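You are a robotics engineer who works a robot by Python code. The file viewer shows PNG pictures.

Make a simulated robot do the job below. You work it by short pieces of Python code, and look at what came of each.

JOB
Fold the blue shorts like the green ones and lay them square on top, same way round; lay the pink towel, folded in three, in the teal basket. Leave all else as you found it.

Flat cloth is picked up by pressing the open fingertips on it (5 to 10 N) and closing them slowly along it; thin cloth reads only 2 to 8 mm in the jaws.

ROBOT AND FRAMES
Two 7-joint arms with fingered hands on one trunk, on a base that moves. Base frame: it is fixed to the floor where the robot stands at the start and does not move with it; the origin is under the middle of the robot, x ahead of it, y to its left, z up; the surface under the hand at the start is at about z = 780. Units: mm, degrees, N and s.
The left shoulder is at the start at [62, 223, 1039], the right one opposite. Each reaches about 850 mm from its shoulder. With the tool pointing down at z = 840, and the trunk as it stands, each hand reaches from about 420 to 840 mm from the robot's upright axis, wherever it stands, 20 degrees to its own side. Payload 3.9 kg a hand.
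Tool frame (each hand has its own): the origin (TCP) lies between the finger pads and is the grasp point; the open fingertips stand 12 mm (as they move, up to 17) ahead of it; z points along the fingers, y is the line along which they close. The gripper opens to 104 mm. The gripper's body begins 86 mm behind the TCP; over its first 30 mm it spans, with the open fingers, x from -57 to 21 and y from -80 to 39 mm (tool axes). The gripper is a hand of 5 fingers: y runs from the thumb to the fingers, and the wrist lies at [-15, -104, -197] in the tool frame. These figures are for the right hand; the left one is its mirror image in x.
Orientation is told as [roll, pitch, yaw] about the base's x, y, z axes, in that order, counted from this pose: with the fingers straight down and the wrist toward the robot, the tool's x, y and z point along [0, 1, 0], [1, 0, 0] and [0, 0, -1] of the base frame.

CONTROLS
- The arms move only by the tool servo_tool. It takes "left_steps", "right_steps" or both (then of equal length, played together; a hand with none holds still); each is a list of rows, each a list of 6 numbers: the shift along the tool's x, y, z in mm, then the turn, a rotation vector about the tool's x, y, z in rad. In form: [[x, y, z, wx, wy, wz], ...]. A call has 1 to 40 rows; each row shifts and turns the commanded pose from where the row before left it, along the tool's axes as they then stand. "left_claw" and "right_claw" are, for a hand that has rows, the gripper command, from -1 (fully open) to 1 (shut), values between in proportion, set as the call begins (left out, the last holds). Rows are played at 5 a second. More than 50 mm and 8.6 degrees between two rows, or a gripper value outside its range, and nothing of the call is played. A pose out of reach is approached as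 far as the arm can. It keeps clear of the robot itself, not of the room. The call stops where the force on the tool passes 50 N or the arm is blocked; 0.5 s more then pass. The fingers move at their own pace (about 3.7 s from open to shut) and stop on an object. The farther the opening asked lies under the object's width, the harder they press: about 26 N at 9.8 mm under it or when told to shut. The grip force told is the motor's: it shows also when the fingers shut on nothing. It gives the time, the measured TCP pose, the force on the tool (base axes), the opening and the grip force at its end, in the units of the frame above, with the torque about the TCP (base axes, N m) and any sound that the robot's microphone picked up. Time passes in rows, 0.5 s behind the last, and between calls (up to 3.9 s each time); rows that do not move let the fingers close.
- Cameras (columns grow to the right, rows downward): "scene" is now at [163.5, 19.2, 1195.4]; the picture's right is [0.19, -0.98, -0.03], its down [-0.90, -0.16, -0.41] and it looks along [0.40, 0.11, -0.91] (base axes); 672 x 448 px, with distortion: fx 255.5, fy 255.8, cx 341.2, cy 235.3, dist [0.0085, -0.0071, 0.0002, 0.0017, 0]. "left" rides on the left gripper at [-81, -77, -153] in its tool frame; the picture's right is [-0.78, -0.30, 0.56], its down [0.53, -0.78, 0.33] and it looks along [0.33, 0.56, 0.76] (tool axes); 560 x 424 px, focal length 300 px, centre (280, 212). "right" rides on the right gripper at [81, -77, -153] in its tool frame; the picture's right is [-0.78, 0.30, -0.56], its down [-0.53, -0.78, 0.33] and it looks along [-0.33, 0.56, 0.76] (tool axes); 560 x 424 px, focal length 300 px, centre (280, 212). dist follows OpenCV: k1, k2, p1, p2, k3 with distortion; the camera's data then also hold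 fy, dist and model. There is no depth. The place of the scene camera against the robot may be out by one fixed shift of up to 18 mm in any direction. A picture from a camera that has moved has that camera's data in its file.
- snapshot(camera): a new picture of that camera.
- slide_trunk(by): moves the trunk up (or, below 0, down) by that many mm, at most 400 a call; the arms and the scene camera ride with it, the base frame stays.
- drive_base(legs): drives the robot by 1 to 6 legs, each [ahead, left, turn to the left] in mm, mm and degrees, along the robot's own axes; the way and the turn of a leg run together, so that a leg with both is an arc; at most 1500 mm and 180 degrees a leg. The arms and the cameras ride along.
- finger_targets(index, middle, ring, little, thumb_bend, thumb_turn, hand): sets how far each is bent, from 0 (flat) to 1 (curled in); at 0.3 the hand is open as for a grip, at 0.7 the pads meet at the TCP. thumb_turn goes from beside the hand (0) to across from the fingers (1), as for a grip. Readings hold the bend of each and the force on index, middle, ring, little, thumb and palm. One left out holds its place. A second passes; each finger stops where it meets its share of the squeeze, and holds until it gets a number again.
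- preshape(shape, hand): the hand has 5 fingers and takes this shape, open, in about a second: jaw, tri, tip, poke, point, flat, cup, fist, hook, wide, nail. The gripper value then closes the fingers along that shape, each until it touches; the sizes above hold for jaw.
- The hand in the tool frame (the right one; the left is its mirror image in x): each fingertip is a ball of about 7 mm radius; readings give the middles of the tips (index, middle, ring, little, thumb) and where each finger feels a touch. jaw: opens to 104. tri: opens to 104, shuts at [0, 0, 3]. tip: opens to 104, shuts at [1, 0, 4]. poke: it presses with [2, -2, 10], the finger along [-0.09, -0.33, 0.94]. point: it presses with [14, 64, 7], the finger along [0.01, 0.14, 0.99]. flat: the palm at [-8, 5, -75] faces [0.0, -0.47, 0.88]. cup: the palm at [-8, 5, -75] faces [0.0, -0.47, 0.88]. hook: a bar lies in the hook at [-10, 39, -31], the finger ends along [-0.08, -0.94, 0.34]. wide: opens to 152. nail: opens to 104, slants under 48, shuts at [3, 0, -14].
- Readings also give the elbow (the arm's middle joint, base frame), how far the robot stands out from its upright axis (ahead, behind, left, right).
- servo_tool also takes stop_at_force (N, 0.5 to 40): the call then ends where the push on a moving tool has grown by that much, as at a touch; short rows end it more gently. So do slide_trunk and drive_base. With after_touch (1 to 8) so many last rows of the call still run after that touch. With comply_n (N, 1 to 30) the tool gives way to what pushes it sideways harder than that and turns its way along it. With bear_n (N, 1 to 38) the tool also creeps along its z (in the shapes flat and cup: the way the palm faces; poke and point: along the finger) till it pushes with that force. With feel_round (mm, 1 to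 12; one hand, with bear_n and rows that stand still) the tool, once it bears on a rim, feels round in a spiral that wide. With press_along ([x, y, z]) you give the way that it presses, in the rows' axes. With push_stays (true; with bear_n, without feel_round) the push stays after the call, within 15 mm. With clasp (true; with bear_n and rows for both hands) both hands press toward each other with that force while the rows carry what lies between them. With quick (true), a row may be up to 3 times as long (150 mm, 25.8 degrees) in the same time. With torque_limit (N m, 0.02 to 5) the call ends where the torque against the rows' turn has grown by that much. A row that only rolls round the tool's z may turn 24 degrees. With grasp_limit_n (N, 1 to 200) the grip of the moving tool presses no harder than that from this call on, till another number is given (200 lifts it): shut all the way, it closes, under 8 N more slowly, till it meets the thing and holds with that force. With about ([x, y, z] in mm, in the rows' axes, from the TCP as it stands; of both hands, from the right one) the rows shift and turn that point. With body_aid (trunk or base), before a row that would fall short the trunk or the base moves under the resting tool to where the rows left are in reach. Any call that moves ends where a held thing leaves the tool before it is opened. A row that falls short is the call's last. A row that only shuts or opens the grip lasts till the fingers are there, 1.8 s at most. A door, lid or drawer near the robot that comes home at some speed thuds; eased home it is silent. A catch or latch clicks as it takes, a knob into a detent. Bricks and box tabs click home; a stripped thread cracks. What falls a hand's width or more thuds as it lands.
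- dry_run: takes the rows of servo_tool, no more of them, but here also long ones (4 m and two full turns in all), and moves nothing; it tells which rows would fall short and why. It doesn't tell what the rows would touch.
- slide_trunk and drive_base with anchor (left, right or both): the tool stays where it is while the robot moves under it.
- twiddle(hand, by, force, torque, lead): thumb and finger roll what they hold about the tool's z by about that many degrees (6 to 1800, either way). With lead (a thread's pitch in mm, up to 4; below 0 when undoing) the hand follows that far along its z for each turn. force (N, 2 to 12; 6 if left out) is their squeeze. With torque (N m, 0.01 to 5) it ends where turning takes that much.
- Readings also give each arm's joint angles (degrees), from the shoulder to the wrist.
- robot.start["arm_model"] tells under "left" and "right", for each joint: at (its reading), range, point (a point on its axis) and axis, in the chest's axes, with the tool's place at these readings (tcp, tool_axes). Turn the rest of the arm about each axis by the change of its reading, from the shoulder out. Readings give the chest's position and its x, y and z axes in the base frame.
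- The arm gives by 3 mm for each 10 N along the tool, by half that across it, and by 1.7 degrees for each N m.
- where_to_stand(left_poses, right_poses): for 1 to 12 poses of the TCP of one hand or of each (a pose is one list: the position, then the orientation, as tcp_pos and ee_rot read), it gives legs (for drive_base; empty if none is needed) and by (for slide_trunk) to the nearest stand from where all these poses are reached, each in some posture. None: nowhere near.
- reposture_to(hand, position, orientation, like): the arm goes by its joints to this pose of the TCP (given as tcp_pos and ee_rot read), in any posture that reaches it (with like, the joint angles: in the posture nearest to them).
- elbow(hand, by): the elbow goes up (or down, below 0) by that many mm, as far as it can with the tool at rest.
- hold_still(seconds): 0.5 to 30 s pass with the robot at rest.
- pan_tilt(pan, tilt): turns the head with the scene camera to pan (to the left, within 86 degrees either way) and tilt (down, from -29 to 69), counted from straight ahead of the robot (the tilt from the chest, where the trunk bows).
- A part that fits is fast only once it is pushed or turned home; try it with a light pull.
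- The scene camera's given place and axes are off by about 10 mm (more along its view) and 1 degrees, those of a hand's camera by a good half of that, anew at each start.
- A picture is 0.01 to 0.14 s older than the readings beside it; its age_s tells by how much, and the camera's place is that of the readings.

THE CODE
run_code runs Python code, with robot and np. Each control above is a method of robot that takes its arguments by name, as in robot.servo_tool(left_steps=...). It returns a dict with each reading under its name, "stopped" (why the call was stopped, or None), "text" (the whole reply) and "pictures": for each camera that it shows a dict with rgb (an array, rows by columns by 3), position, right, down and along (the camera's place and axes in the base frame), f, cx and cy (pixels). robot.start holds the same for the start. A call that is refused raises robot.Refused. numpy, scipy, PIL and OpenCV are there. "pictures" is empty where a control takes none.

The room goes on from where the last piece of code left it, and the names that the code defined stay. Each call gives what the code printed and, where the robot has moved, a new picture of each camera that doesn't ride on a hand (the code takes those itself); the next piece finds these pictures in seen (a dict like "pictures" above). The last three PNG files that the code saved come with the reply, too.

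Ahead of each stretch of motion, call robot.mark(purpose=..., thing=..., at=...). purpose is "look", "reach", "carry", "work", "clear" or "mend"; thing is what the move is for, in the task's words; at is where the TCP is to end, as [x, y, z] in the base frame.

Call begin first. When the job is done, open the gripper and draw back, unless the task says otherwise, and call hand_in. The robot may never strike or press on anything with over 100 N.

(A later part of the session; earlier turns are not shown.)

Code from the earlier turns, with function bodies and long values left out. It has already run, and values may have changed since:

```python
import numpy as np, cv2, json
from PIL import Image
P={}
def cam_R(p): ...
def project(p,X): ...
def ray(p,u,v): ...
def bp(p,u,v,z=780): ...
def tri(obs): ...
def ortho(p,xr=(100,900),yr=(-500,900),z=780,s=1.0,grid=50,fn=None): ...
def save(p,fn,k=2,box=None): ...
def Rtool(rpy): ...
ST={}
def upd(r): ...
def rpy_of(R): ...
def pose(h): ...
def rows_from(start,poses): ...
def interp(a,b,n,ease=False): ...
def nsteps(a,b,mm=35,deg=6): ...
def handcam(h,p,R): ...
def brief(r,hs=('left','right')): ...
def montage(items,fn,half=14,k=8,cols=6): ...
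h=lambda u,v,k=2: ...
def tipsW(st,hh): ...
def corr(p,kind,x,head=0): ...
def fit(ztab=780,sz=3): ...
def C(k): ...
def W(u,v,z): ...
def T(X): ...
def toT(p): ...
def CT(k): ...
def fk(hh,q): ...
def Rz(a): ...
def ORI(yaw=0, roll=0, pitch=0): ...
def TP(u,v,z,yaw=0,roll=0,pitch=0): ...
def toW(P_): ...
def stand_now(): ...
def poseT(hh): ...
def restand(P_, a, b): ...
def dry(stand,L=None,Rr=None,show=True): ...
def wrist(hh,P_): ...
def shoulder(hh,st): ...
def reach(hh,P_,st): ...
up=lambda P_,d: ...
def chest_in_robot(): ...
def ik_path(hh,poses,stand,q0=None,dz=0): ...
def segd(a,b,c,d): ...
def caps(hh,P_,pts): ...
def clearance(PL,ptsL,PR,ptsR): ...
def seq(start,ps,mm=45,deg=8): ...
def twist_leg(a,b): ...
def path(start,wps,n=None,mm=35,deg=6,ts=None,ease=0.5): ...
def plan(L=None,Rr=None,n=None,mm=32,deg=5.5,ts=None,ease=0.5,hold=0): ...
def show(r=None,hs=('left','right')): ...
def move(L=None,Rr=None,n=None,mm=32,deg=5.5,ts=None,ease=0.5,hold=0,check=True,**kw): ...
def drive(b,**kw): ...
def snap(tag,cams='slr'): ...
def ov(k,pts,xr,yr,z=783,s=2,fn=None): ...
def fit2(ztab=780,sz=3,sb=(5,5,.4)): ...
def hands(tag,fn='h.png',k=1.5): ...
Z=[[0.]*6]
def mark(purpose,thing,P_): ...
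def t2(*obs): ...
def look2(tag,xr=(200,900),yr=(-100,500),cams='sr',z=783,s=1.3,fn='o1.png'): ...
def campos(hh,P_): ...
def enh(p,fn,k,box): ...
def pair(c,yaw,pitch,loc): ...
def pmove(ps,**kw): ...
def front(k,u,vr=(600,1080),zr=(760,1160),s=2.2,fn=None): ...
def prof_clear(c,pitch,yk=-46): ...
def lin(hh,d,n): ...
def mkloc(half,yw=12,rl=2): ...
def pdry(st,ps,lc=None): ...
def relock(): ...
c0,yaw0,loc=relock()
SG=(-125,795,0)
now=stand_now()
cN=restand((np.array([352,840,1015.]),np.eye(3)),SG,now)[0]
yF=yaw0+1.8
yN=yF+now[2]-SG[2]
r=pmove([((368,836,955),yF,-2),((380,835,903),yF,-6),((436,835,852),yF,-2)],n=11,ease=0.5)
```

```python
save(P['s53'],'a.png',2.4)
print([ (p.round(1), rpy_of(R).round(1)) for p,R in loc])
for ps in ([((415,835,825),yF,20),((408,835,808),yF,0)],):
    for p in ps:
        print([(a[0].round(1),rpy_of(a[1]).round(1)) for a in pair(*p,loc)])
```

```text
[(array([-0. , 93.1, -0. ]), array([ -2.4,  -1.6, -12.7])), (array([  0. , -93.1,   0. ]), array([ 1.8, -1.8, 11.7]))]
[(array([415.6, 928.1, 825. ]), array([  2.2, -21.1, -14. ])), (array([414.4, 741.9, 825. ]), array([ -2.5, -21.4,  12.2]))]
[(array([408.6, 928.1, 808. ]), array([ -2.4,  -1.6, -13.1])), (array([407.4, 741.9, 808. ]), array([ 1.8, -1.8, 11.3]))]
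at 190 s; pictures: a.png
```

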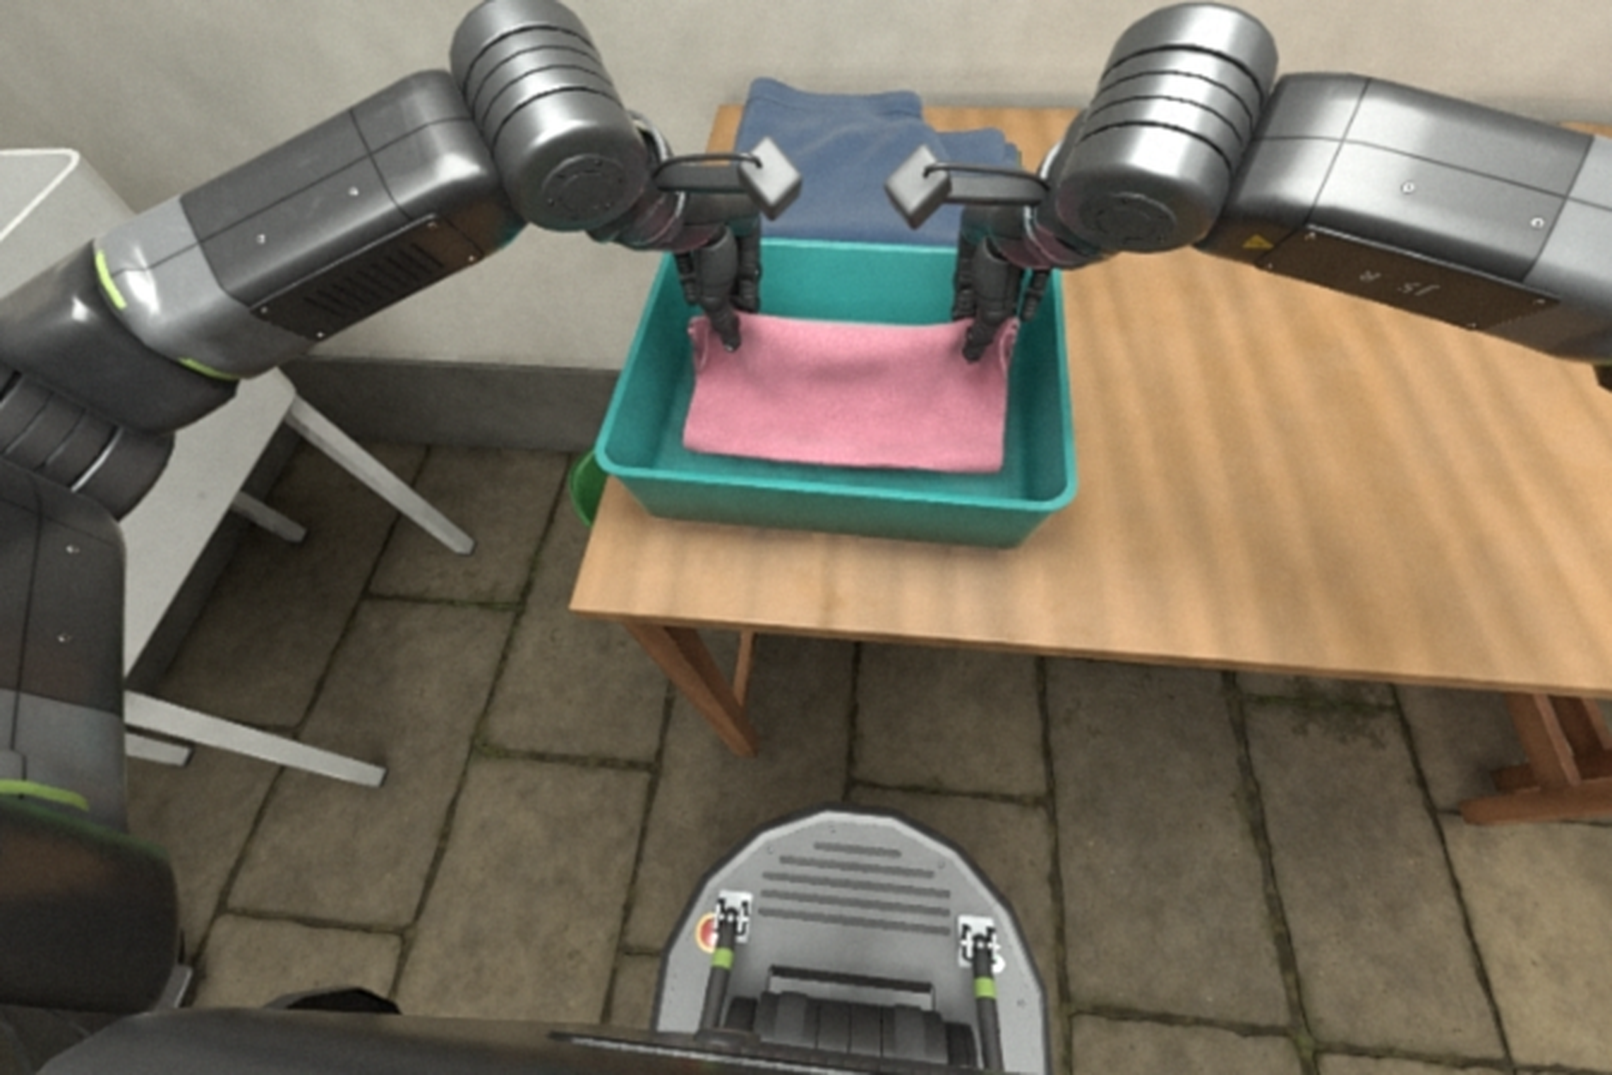

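```python
mark('carry','pink towel',(408,835,808))
r=pmove([((416,835,827),yF,20)],n=7)
hands('54'); save(P['s54'],'a.png',3.5,(200,60,520,280))
```

```text
t 192.4 stopped: None
stand [-125.5  791.     0.4] chest z 1047.3
left [417.1 928.1 827.6] [  2.3 -21.1 -13.9] F [-0.3 -0.6  1.2] gap 0.0 grip 25.7 ff [0.1, 0.0, 0.0, 0.0, 0.0, 0.0] elb [ 144. 1258.  961.] q [ 78.  50. -78. 125.  22. -68.  68.]
right [416.1 742.5 827.8] [ -2.6 -21.3  12.1] F [0.2 0.8 1.2] gap 0.0 grip 26.3 ff [0.0, 0.0, 0.0, 0.1, 0.0, 0.0] elb [214. 400. 994.] q [  91.   35.  -93.  121. -159.   78.  -97.]
at 192 s; pictures: scene, h.png, a.png
```

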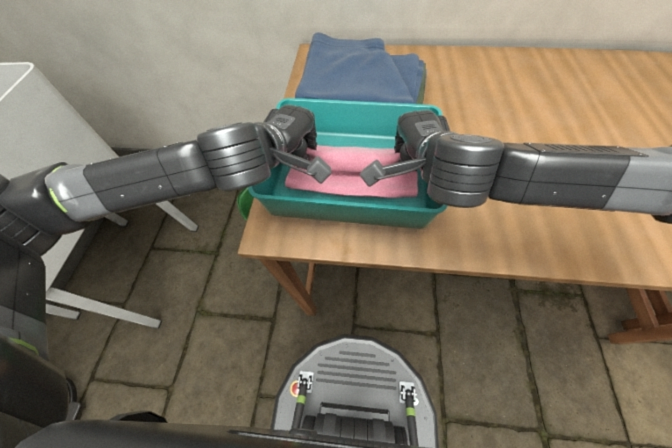

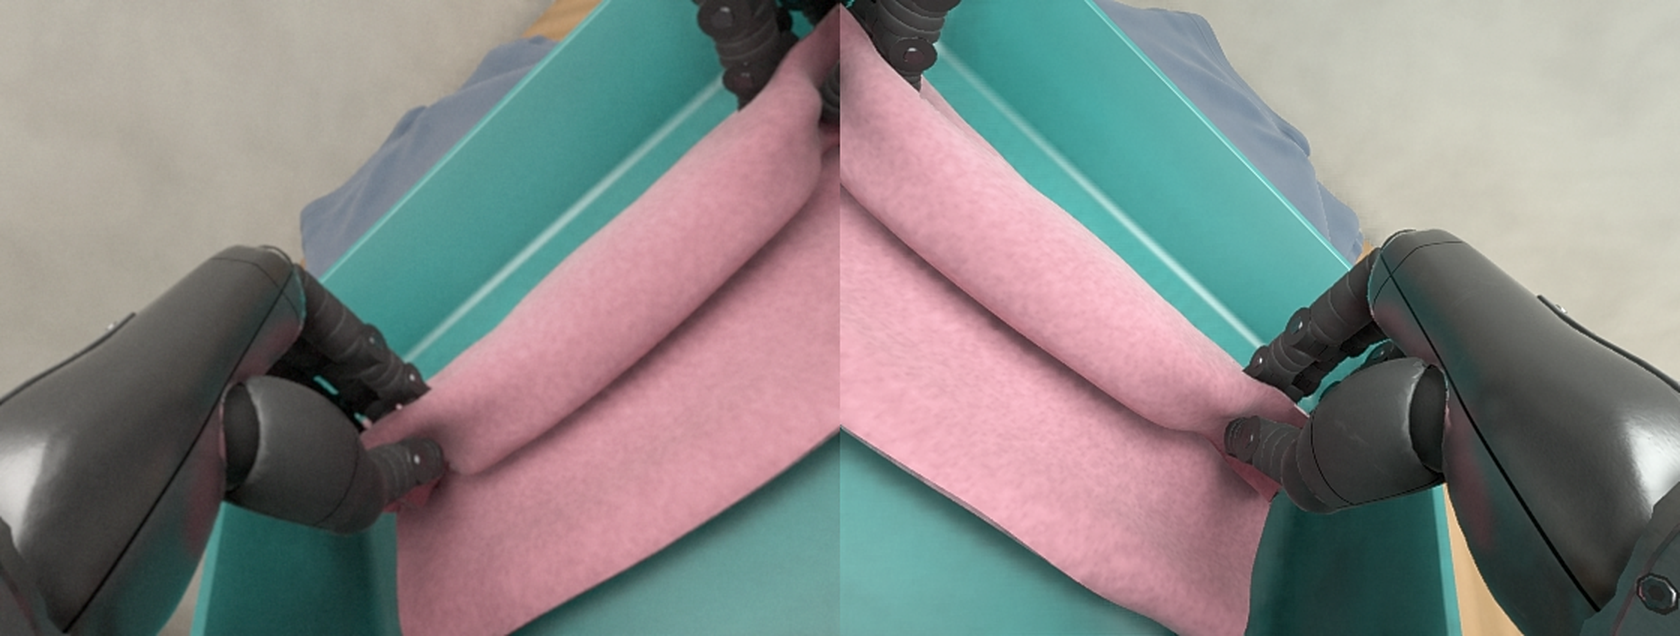

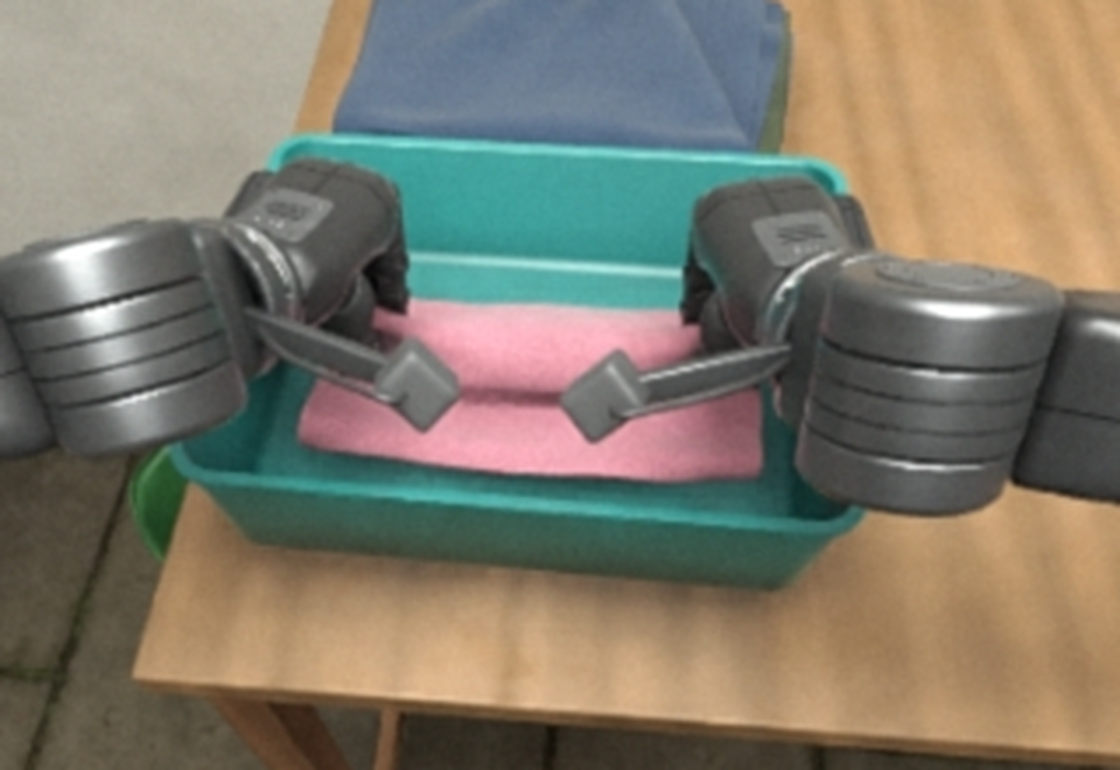

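```python
look2('54',(250,560),(660,1020),'slr',z=790,s=1.7)
im=np.hstack([np.array(Image.fromarray(P['l54']['rgb']).crop((200,0,560,424)).resize((900,1060),Image.LANCZOS)),np.array(Image.fromarray(P['r54']['rgb']).crop((0,0,360,424)).resize((900,1060),Image.LANCZOS))])
Image.fromarray(im).save('b.png')
```

```text
at 192 s; pictures: o1.png, b.png
```

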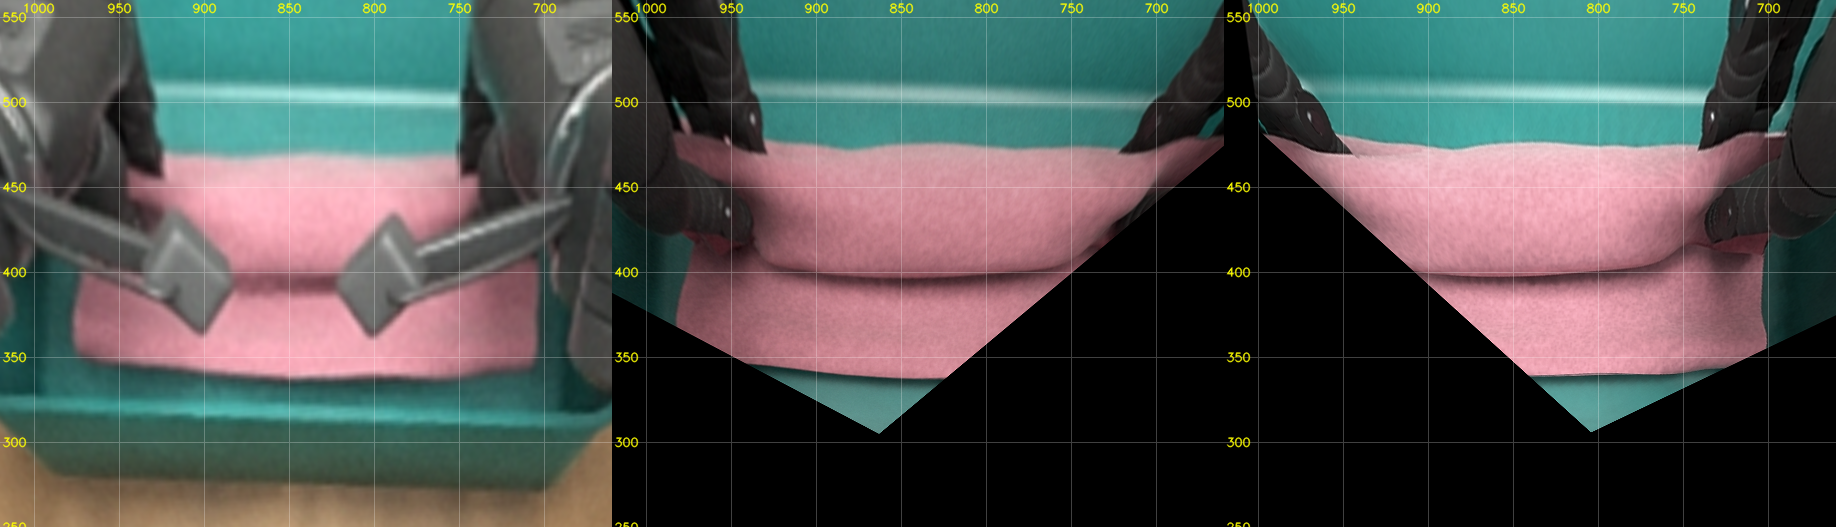

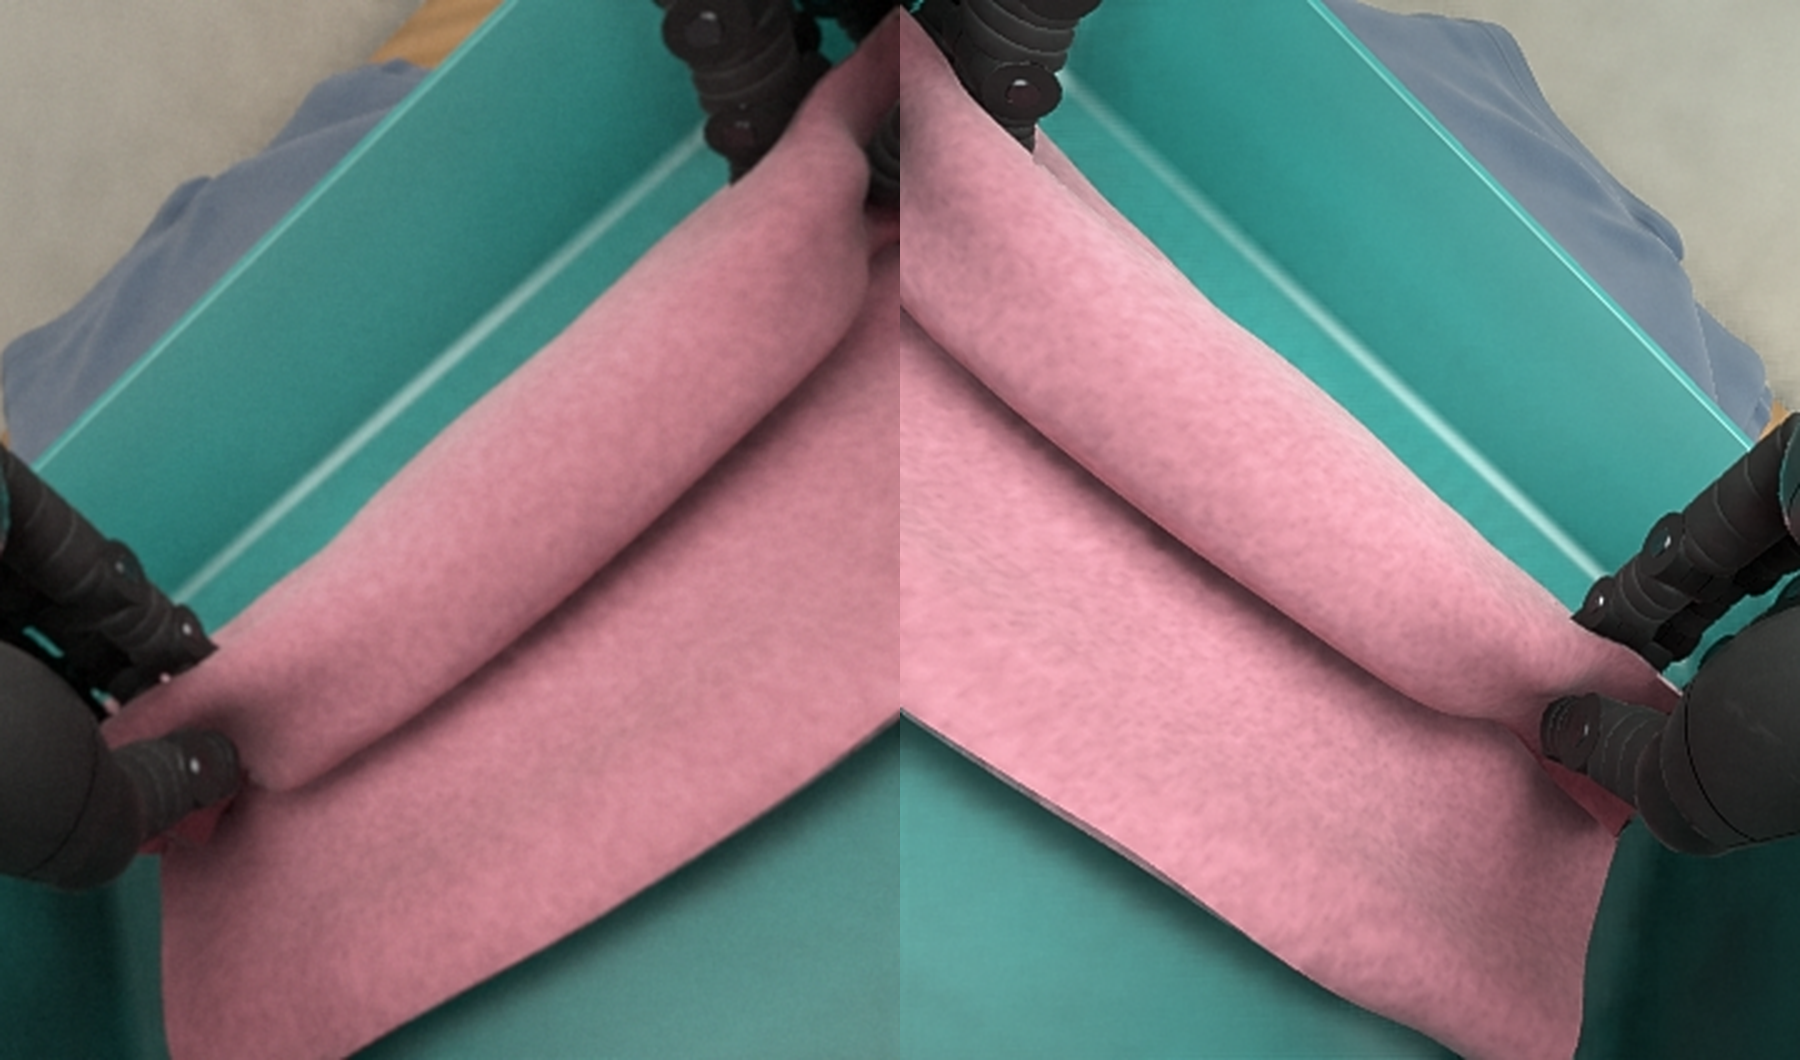

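```python
def zz(k,box,s=6,g=0.6):
    im=np.array(Image.fromarray(P[k]['rgb']).crop(box).resize(((box[2]-box[0])*s,(box[3]-box[1])*s),Image.LANCZOS))
    return (np.clip(im/255.,0,1)**g*255).astype(np.uint8)
a=np.hstack([zz('l54',(200,220,340,360)),zz('r54',(220,220,360,360))])
b=np.hstack([zz('l54',(420,0,560,140)),zz('r54',(0,0,140,140))])
Image.fromarray(a).save('a.png'); Image.fromarray(b).save('b.png')
for h in('left','right'):
    p,R=poseT(h); print(h,[(p+R@np.array(t)).round(0).tolist() for t in ST[h+'_fingertips']])
print(CT('l54')['position'],CT('r54')['position'],CT('s54')['position'])
```

```text
left [[420.0, 921.0, 825.0], [426.0, 940.0, 823.0], [424.0, 955.0, 829.0], [424.0, 970.0, 841.0], [403.0, 933.0, 818.0]]
right [[422.0, 751.0, 825.0], [424.0, 734.0, 822.0], [423.0, 716.0, 828.0], [420.0, 701.0, 841.0], [402.0, 742.0, 819.0]]
[275.87301064 866.7992881  943.34981264] [276.37881543 803.82457123 936.72068444] [  36.43673985  814.38067109 1214.03826893]
at 192 s; pictures: a.png, b.png
```

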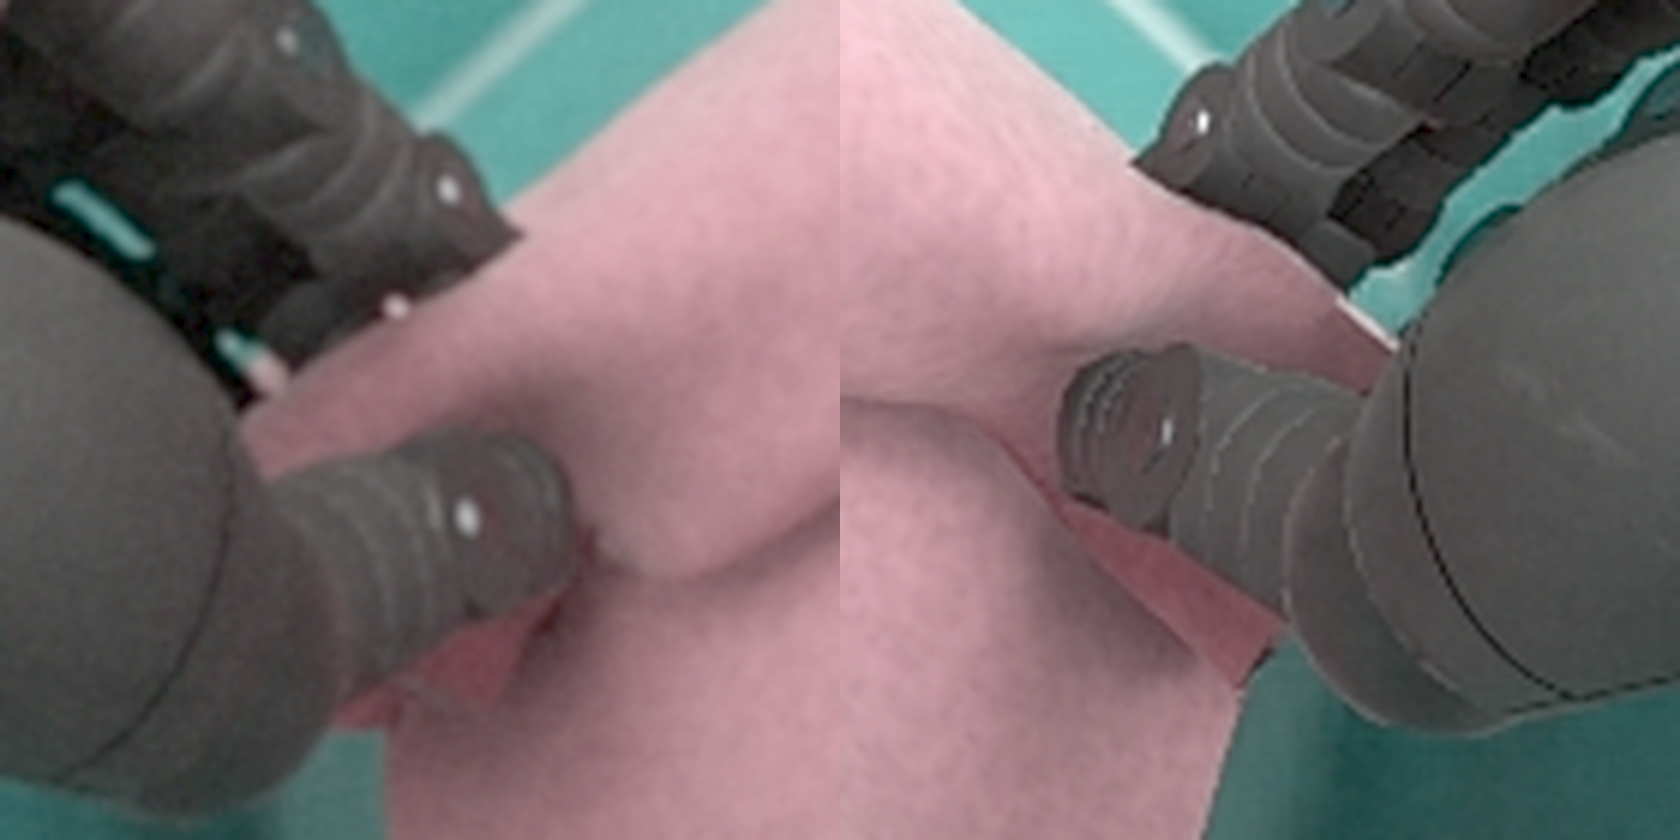

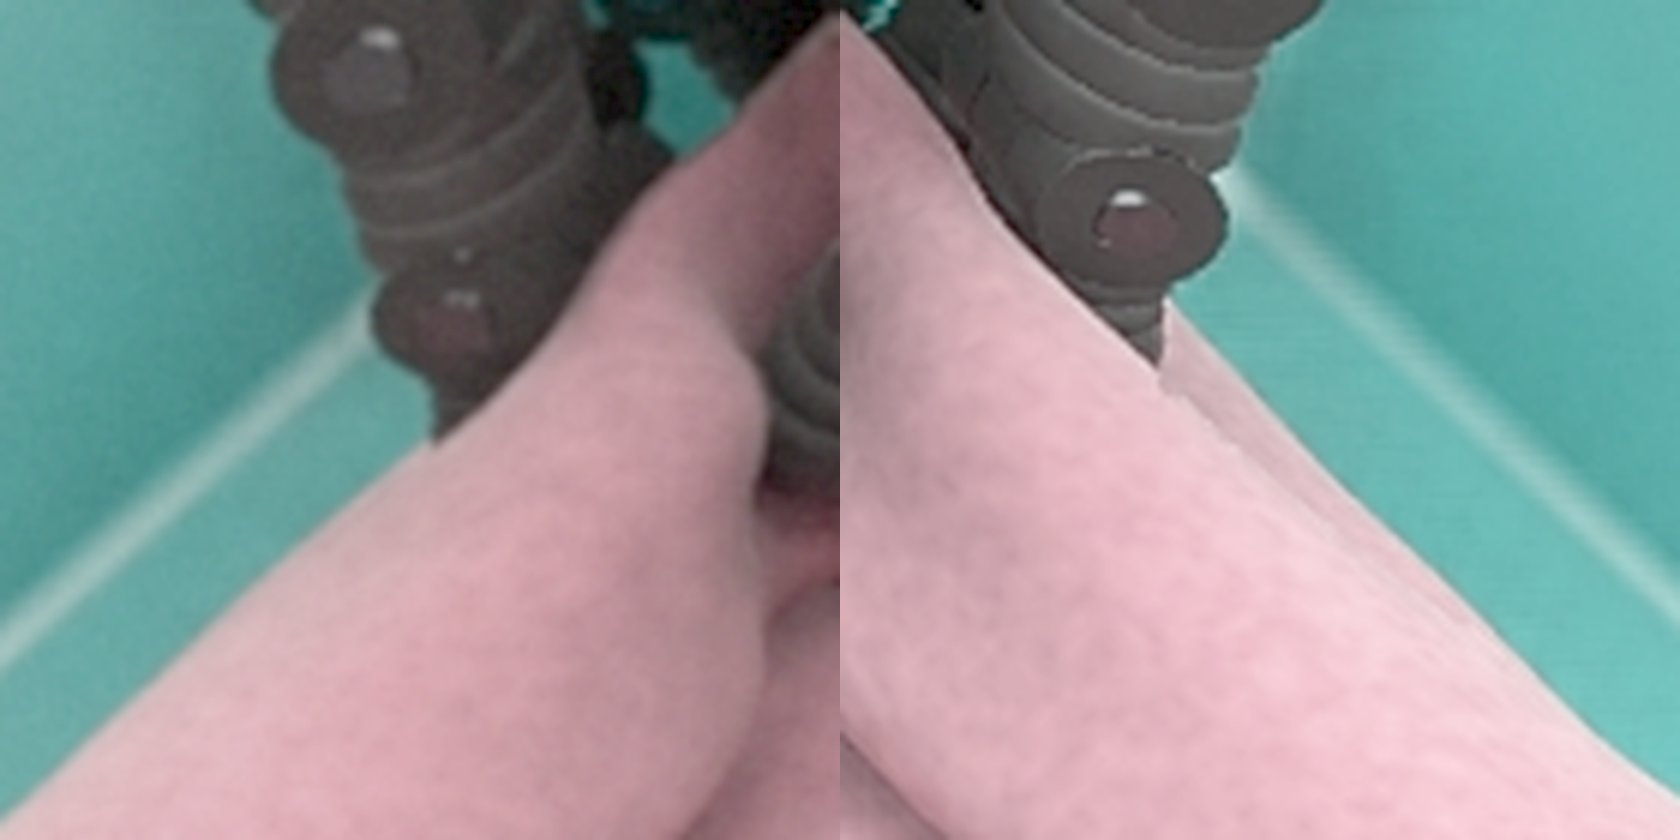

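```python
mark('carry','pink towel',(447,835,812))
r=pmove([((433,835,820),yF,14),((447,835,812),yF,4)],n=8)
hands('55'); look2('55',(250,560),(660,1020),'slr',z=792,s=1.7)
for h in('left','right'):
    p,R=poseT(h); print(h,[(p+R@np.array(t)).round(0).tolist() for t in ST[h+'_fingertips']])
```

```text
t 195.1 stopped: None
stand [-125.5  791.     0.4] chest z 1047.3
left [447.7 927.5 812. ] [ -1.6  -5.8 -13.2] F [-0.7 -0.4  1.2] gap 0.0 grip 26.0 ff [0.1, 0.0, 0.0, 0.0, 0.1, 0.0] elb [ 173. 1234.  975.] q [ 84.  44. -77. 109.  46. -67.  55.]
right [445.9 741.6 812. ] [ 0.9 -6.2 11.5] F [0.2 0.4 1.2] gap 0.0 grip 26.5 ff [0.0, 0.0, 0.0, 0.1, 0.0, 0.0] elb [ 224.  413. 1008.] q [  94.   32.  -90.  106. -136.   70. -109.]
left [[450.0, 920.0, 808.0], [455.0, 939.0, 807.0], [454.0, 955.0, 810.0], [459.0, 970.0, 823.0], [430.0, 933.0, 806.0]]
right [[449.0, 750.0, 807.0], [453.0, 733.0, 807.0], [451.0, 714.0, 810.0], [453.0, 700.0, 823.0], [430.0, 741.0, 807.0]]
at 195 s; pictures: scene, h.png, o1.png
```

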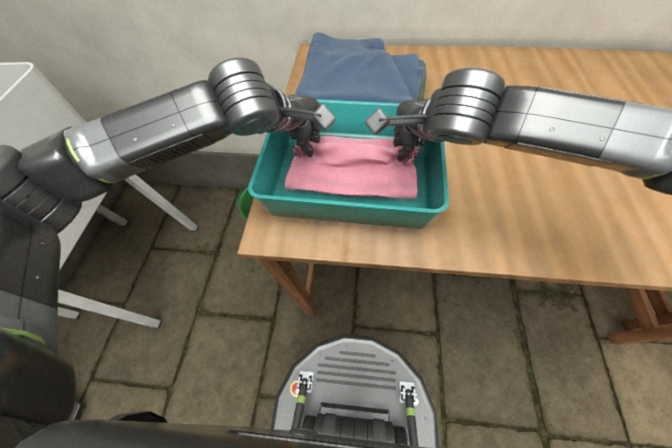

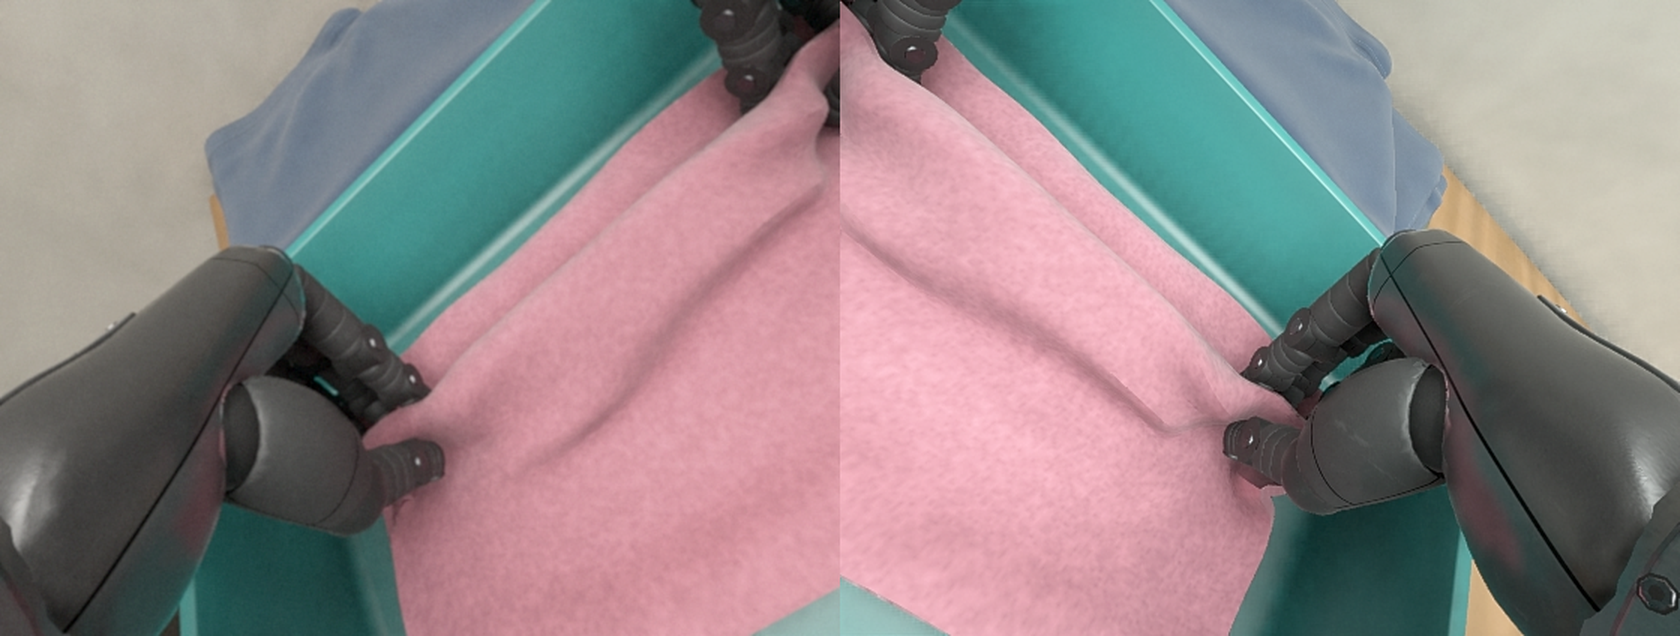

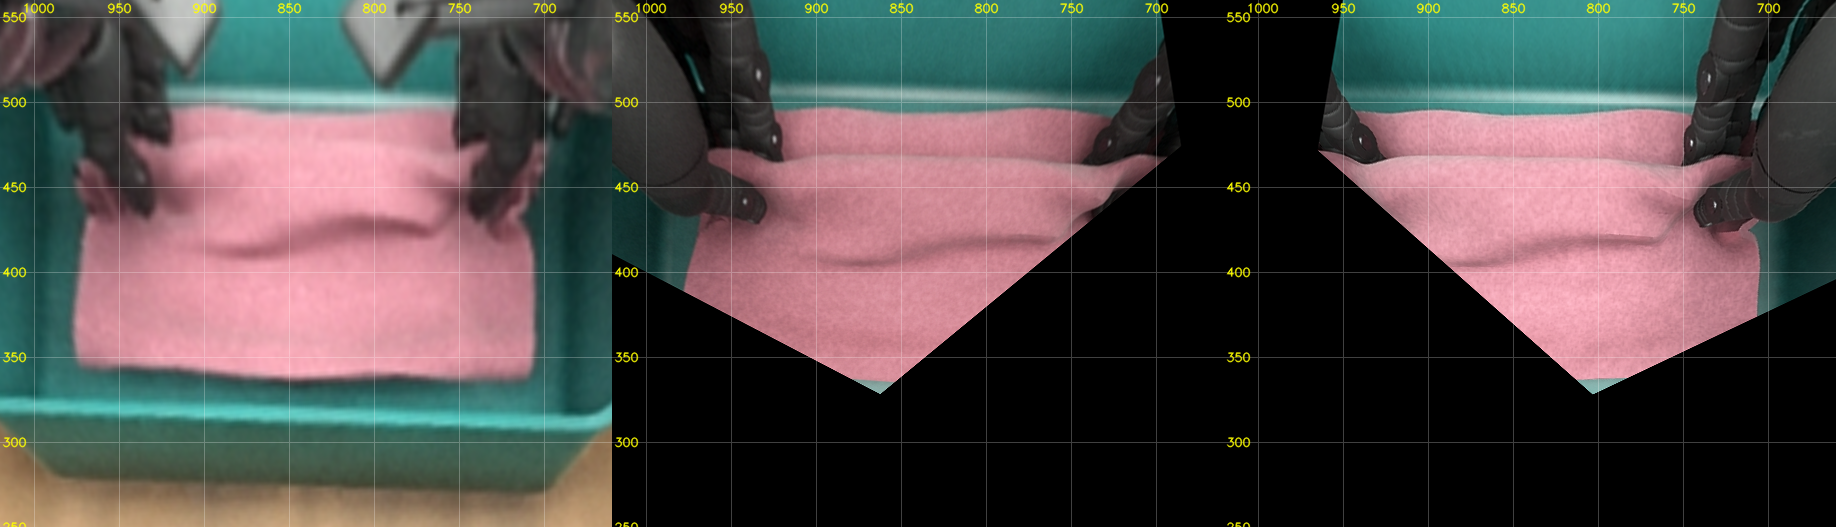

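```python
mark('work','pink towel',(424,835,806))
r=upd(robot.servo_tool(left_steps=lin('left',(0,0,-3),2)+Z*3,right_steps=lin('right',(0,0,-3),2)+Z*3,bear_n=3)); show(r)
r=upd(robot.servo_tool(left_steps=Z+lin('left',(-23,0,0),9),right_steps=Z+lin('right',(-23,0,0),9),left_claw=0.0,right_claw=0.0,bear_n=3)); show(r)
hands('56'); look2('56',(250,560),(660,1020),'slr',z=792,s=1.7)
for h in('left','right'):
    p,R=poseT(h); print(h,[(p+R@np.array(t)).round(0).tolist() for t in ST[h+'_fingertips']])
```

```text
t 196.3 stopped: None
stand [-125.5  791.     0.4] chest z 1047.3
left [447.  927.9 809.4] [ -1.6  -5.9 -13.1] F [-0.2 -0.8  2.3] gap 0.0 grip 25.9 ff [0.0, 0.0, 0.0, 0.1, 0.1, 0.0] elb [ 172. 1235.  974.] q [ 84.  44. -77. 109.  46. -67.  55.]
right [445.8 741.4 810. ] [ 0.9 -6.2 11.5] F [0.2 0.6 2.9] gap 0.0 grip 26.2 ff [0.0, 0.0, 0.0, 0.0, 0.0, 0.0] elb [ 223.  413. 1007.] q [  94.   33.  -90.  106. -136.   70. -109.]
t 203.5 stopped: None
stand [-125.5  791.     0.4] chest z 1047.3
left [424.7 927.3 805.7] [ -1.7  -5.8 -13.1] F [ 0.9 -0.4  3.1] gap 31.6 grip 0.5 ff [0.0, 0.0, 0.0, 0.0, 0.0, 0.0] elb [ 164. 1241.  970.] q [ 82.  46. -77. 114.  44. -68.  58.]
right [422.7 741.1 809.6] [ 0.9 -6.1 11.4] F [0.4 0.3 0.8] gap 29.7 grip 1.0 ff [0.1, 0.1, 0.1, 0.1, 0.0, 0.0] elb [ 220.  407. 1006.] q [  93.   34.  -90.  111. -138.   72. -106.]
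left [[446.0, 916.0, 804.0], [448.0, 933.0, 803.0], [447.0, 950.0, 807.0], [451.0, 965.0, 819.0], [402.0, 931.0, 801.0]]
right [[443.0, 751.0, 807.0], [446.0, 735.0, 808.0], [445.0, 717.0, 810.0], [449.0, 702.0, 822.0], [402.0, 737.0, 804.0]]
at 204 s; pictures: scene, h.png, o1.png
```

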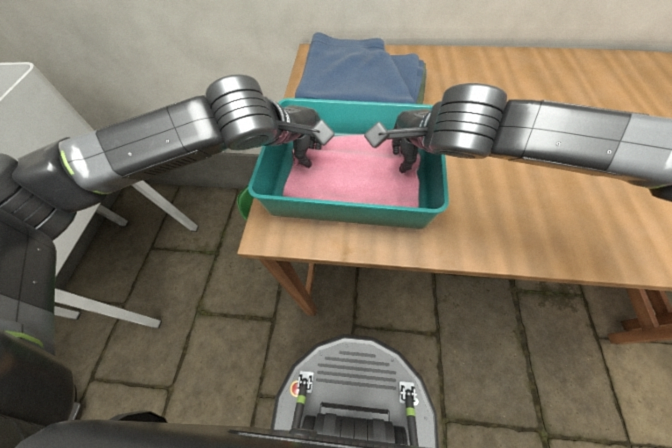

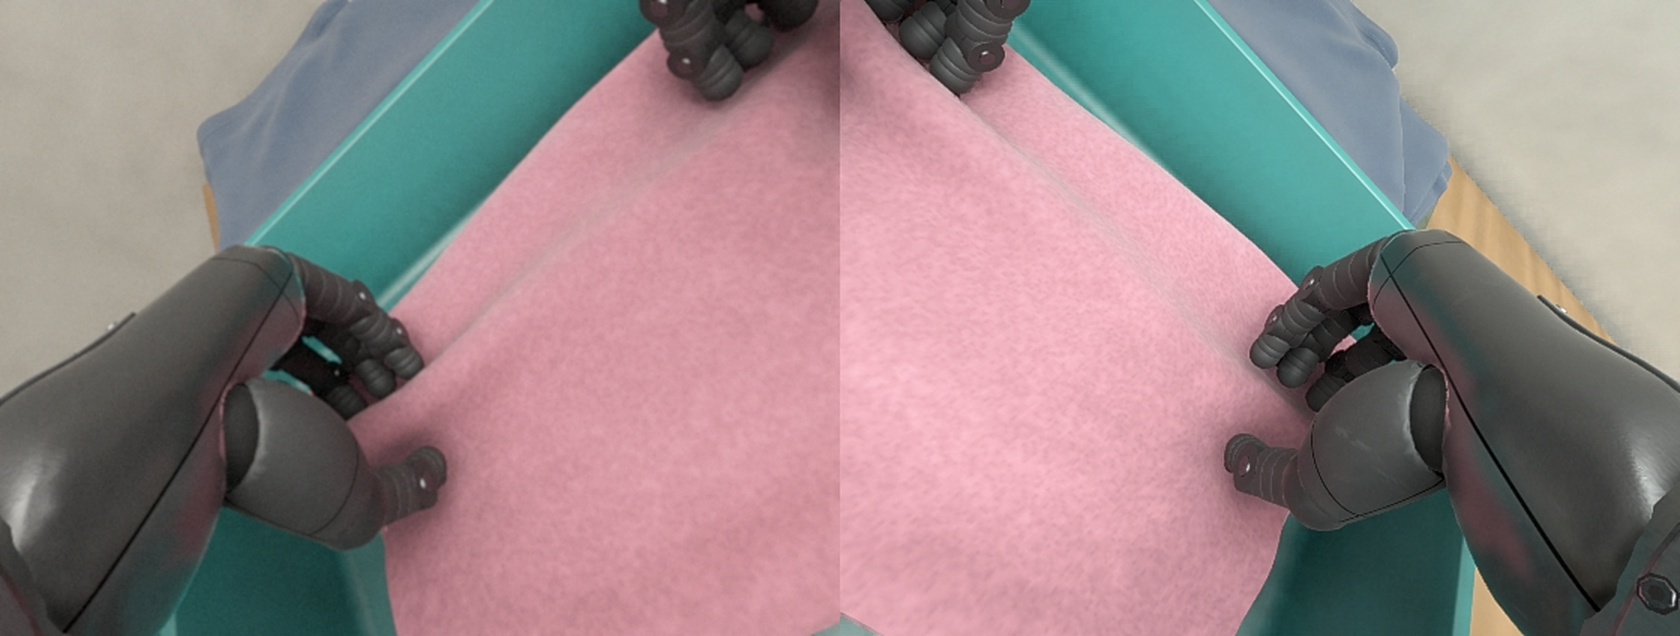

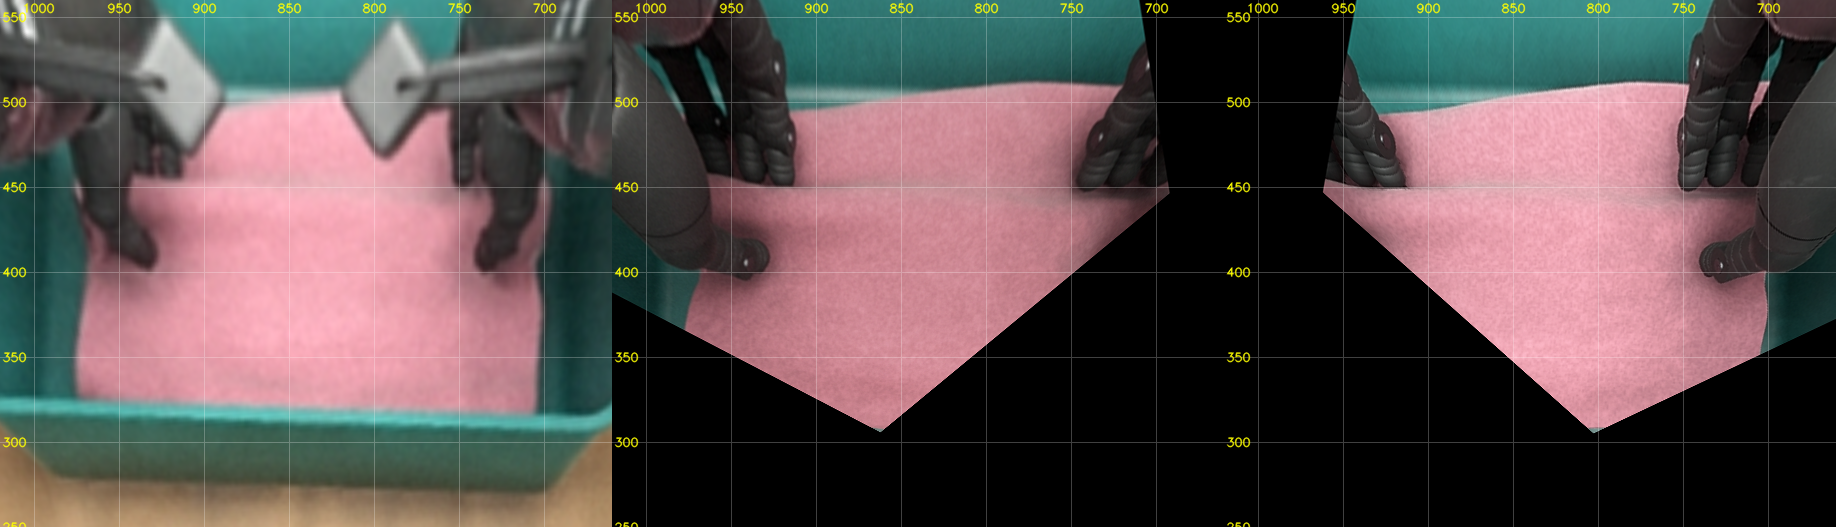

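```python
r=robot.snapshot(camera='left'); print({k:v for k,v in r.items() if k not in('pictures','text')}); print(r['text'][:1500])
hands('57'); look2('57',(250,560),(660,1020),'slr',z=794,s=1.7)
```

```text
{'stopped': None, 'taken': ''}
taken
at 204 s; pictures: h.png, o1.png
```

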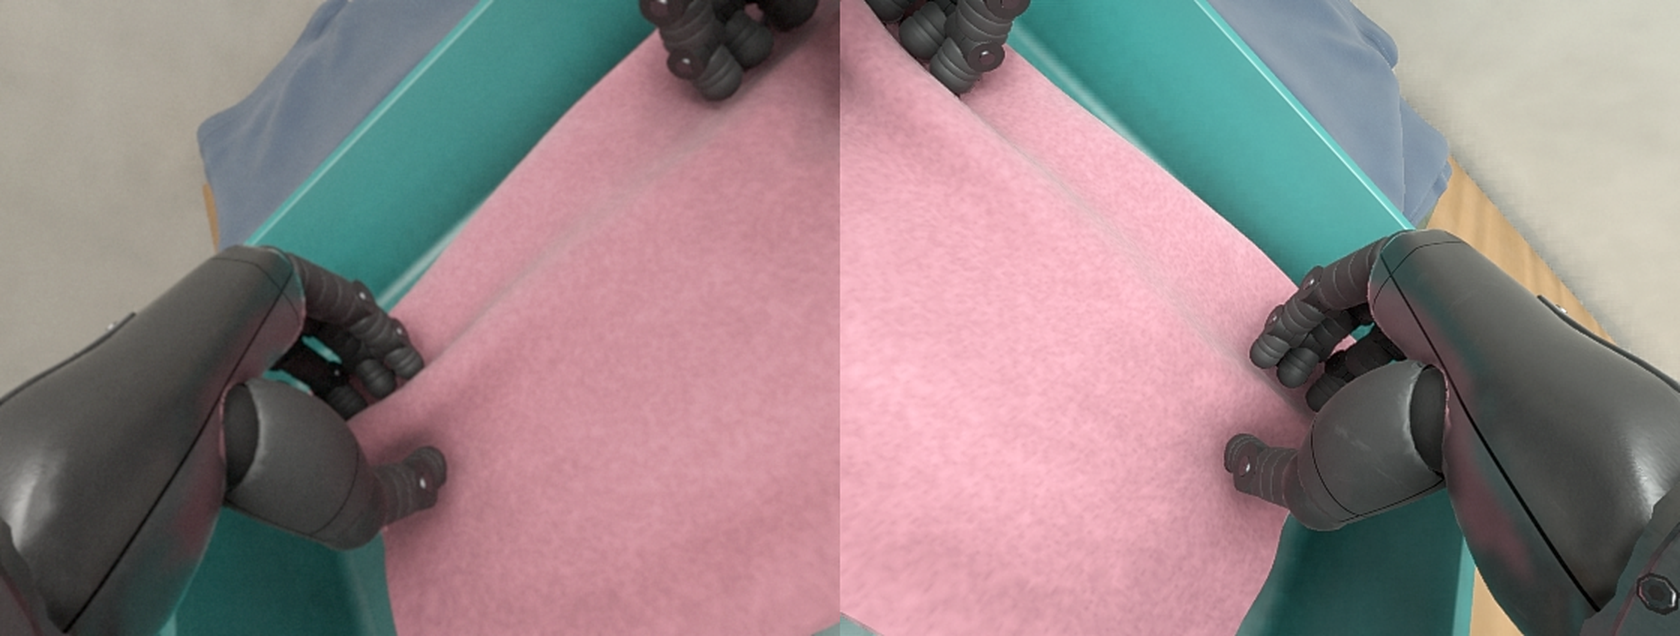

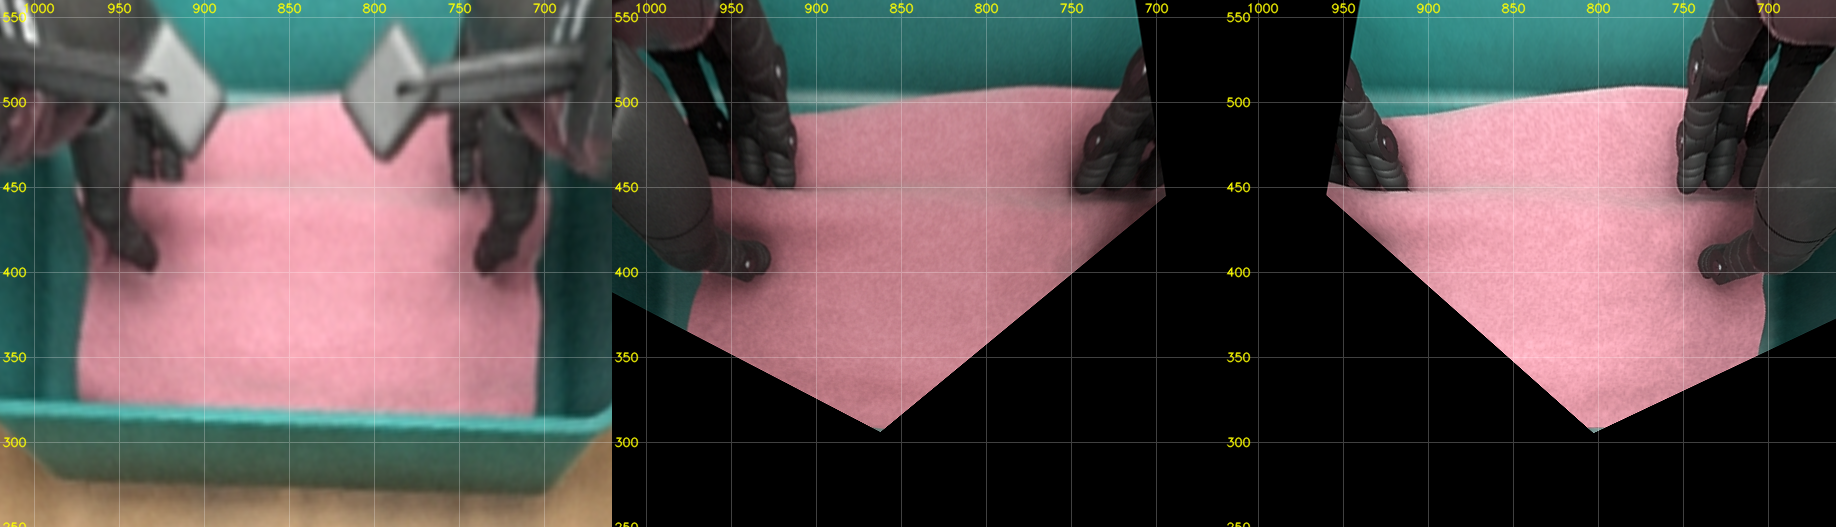

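```python
mark('work','pink towel',(416,835,806))
r=upd(robot.servo_tool(left_steps=lin('left',(-7,0,0),4),right_steps=lin('right',(-10,0,-2.5),4),left_claw=-0.2,right_claw=-0.12)); show(r)
hands('58'); look2('58',(250,560),(660,1020),'slr',z=794,s=1.7)
for h in('left','right'):
    p,R=poseT(h); print(h,[(p+R@np.array(t)).round(0).tolist() for t in ST[h+'_fingertips']])
```

```text
t 204.8 stopped: None
stand [-125.5  791.     0.4] chest z 1047.3
left [418.  927.3 806.5] [ -1.7  -5.6 -13.1] F [ 1.  -0.9  5.3] gap 64.0 grip 0.0 ff [0.1, 0.0, 0.0, 0.0, 0.0, 0.1] elb [ 161. 1243.  970.] q [ 82.  47. -76. 115.  44. -69.  59.]
right [412.6 741.1 807.9] [ 1.  -6.  11.5] F [1.  0.5 2.9] gap 58.9 grip 0.1 ff [0.0, 0.0, 0.1, 0.1, 0.0, 0.0] elb [ 218.  405. 1005.] q [  93.   34.  -90.  113. -138.   73. -105.]
left [[454.0, 913.0, 806.0], [458.0, 929.0, 806.0], [463.0, 946.0, 809.0], [465.0, 960.0, 821.0], [377.0, 936.0, 800.0]]
right [[447.0, 754.0, 808.0], [451.0, 737.0, 807.0], [453.0, 721.0, 811.0], [457.0, 707.0, 823.0], [375.0, 733.0, 800.0]]
at 205 s; pictures: scene, h.png, o1.png
```

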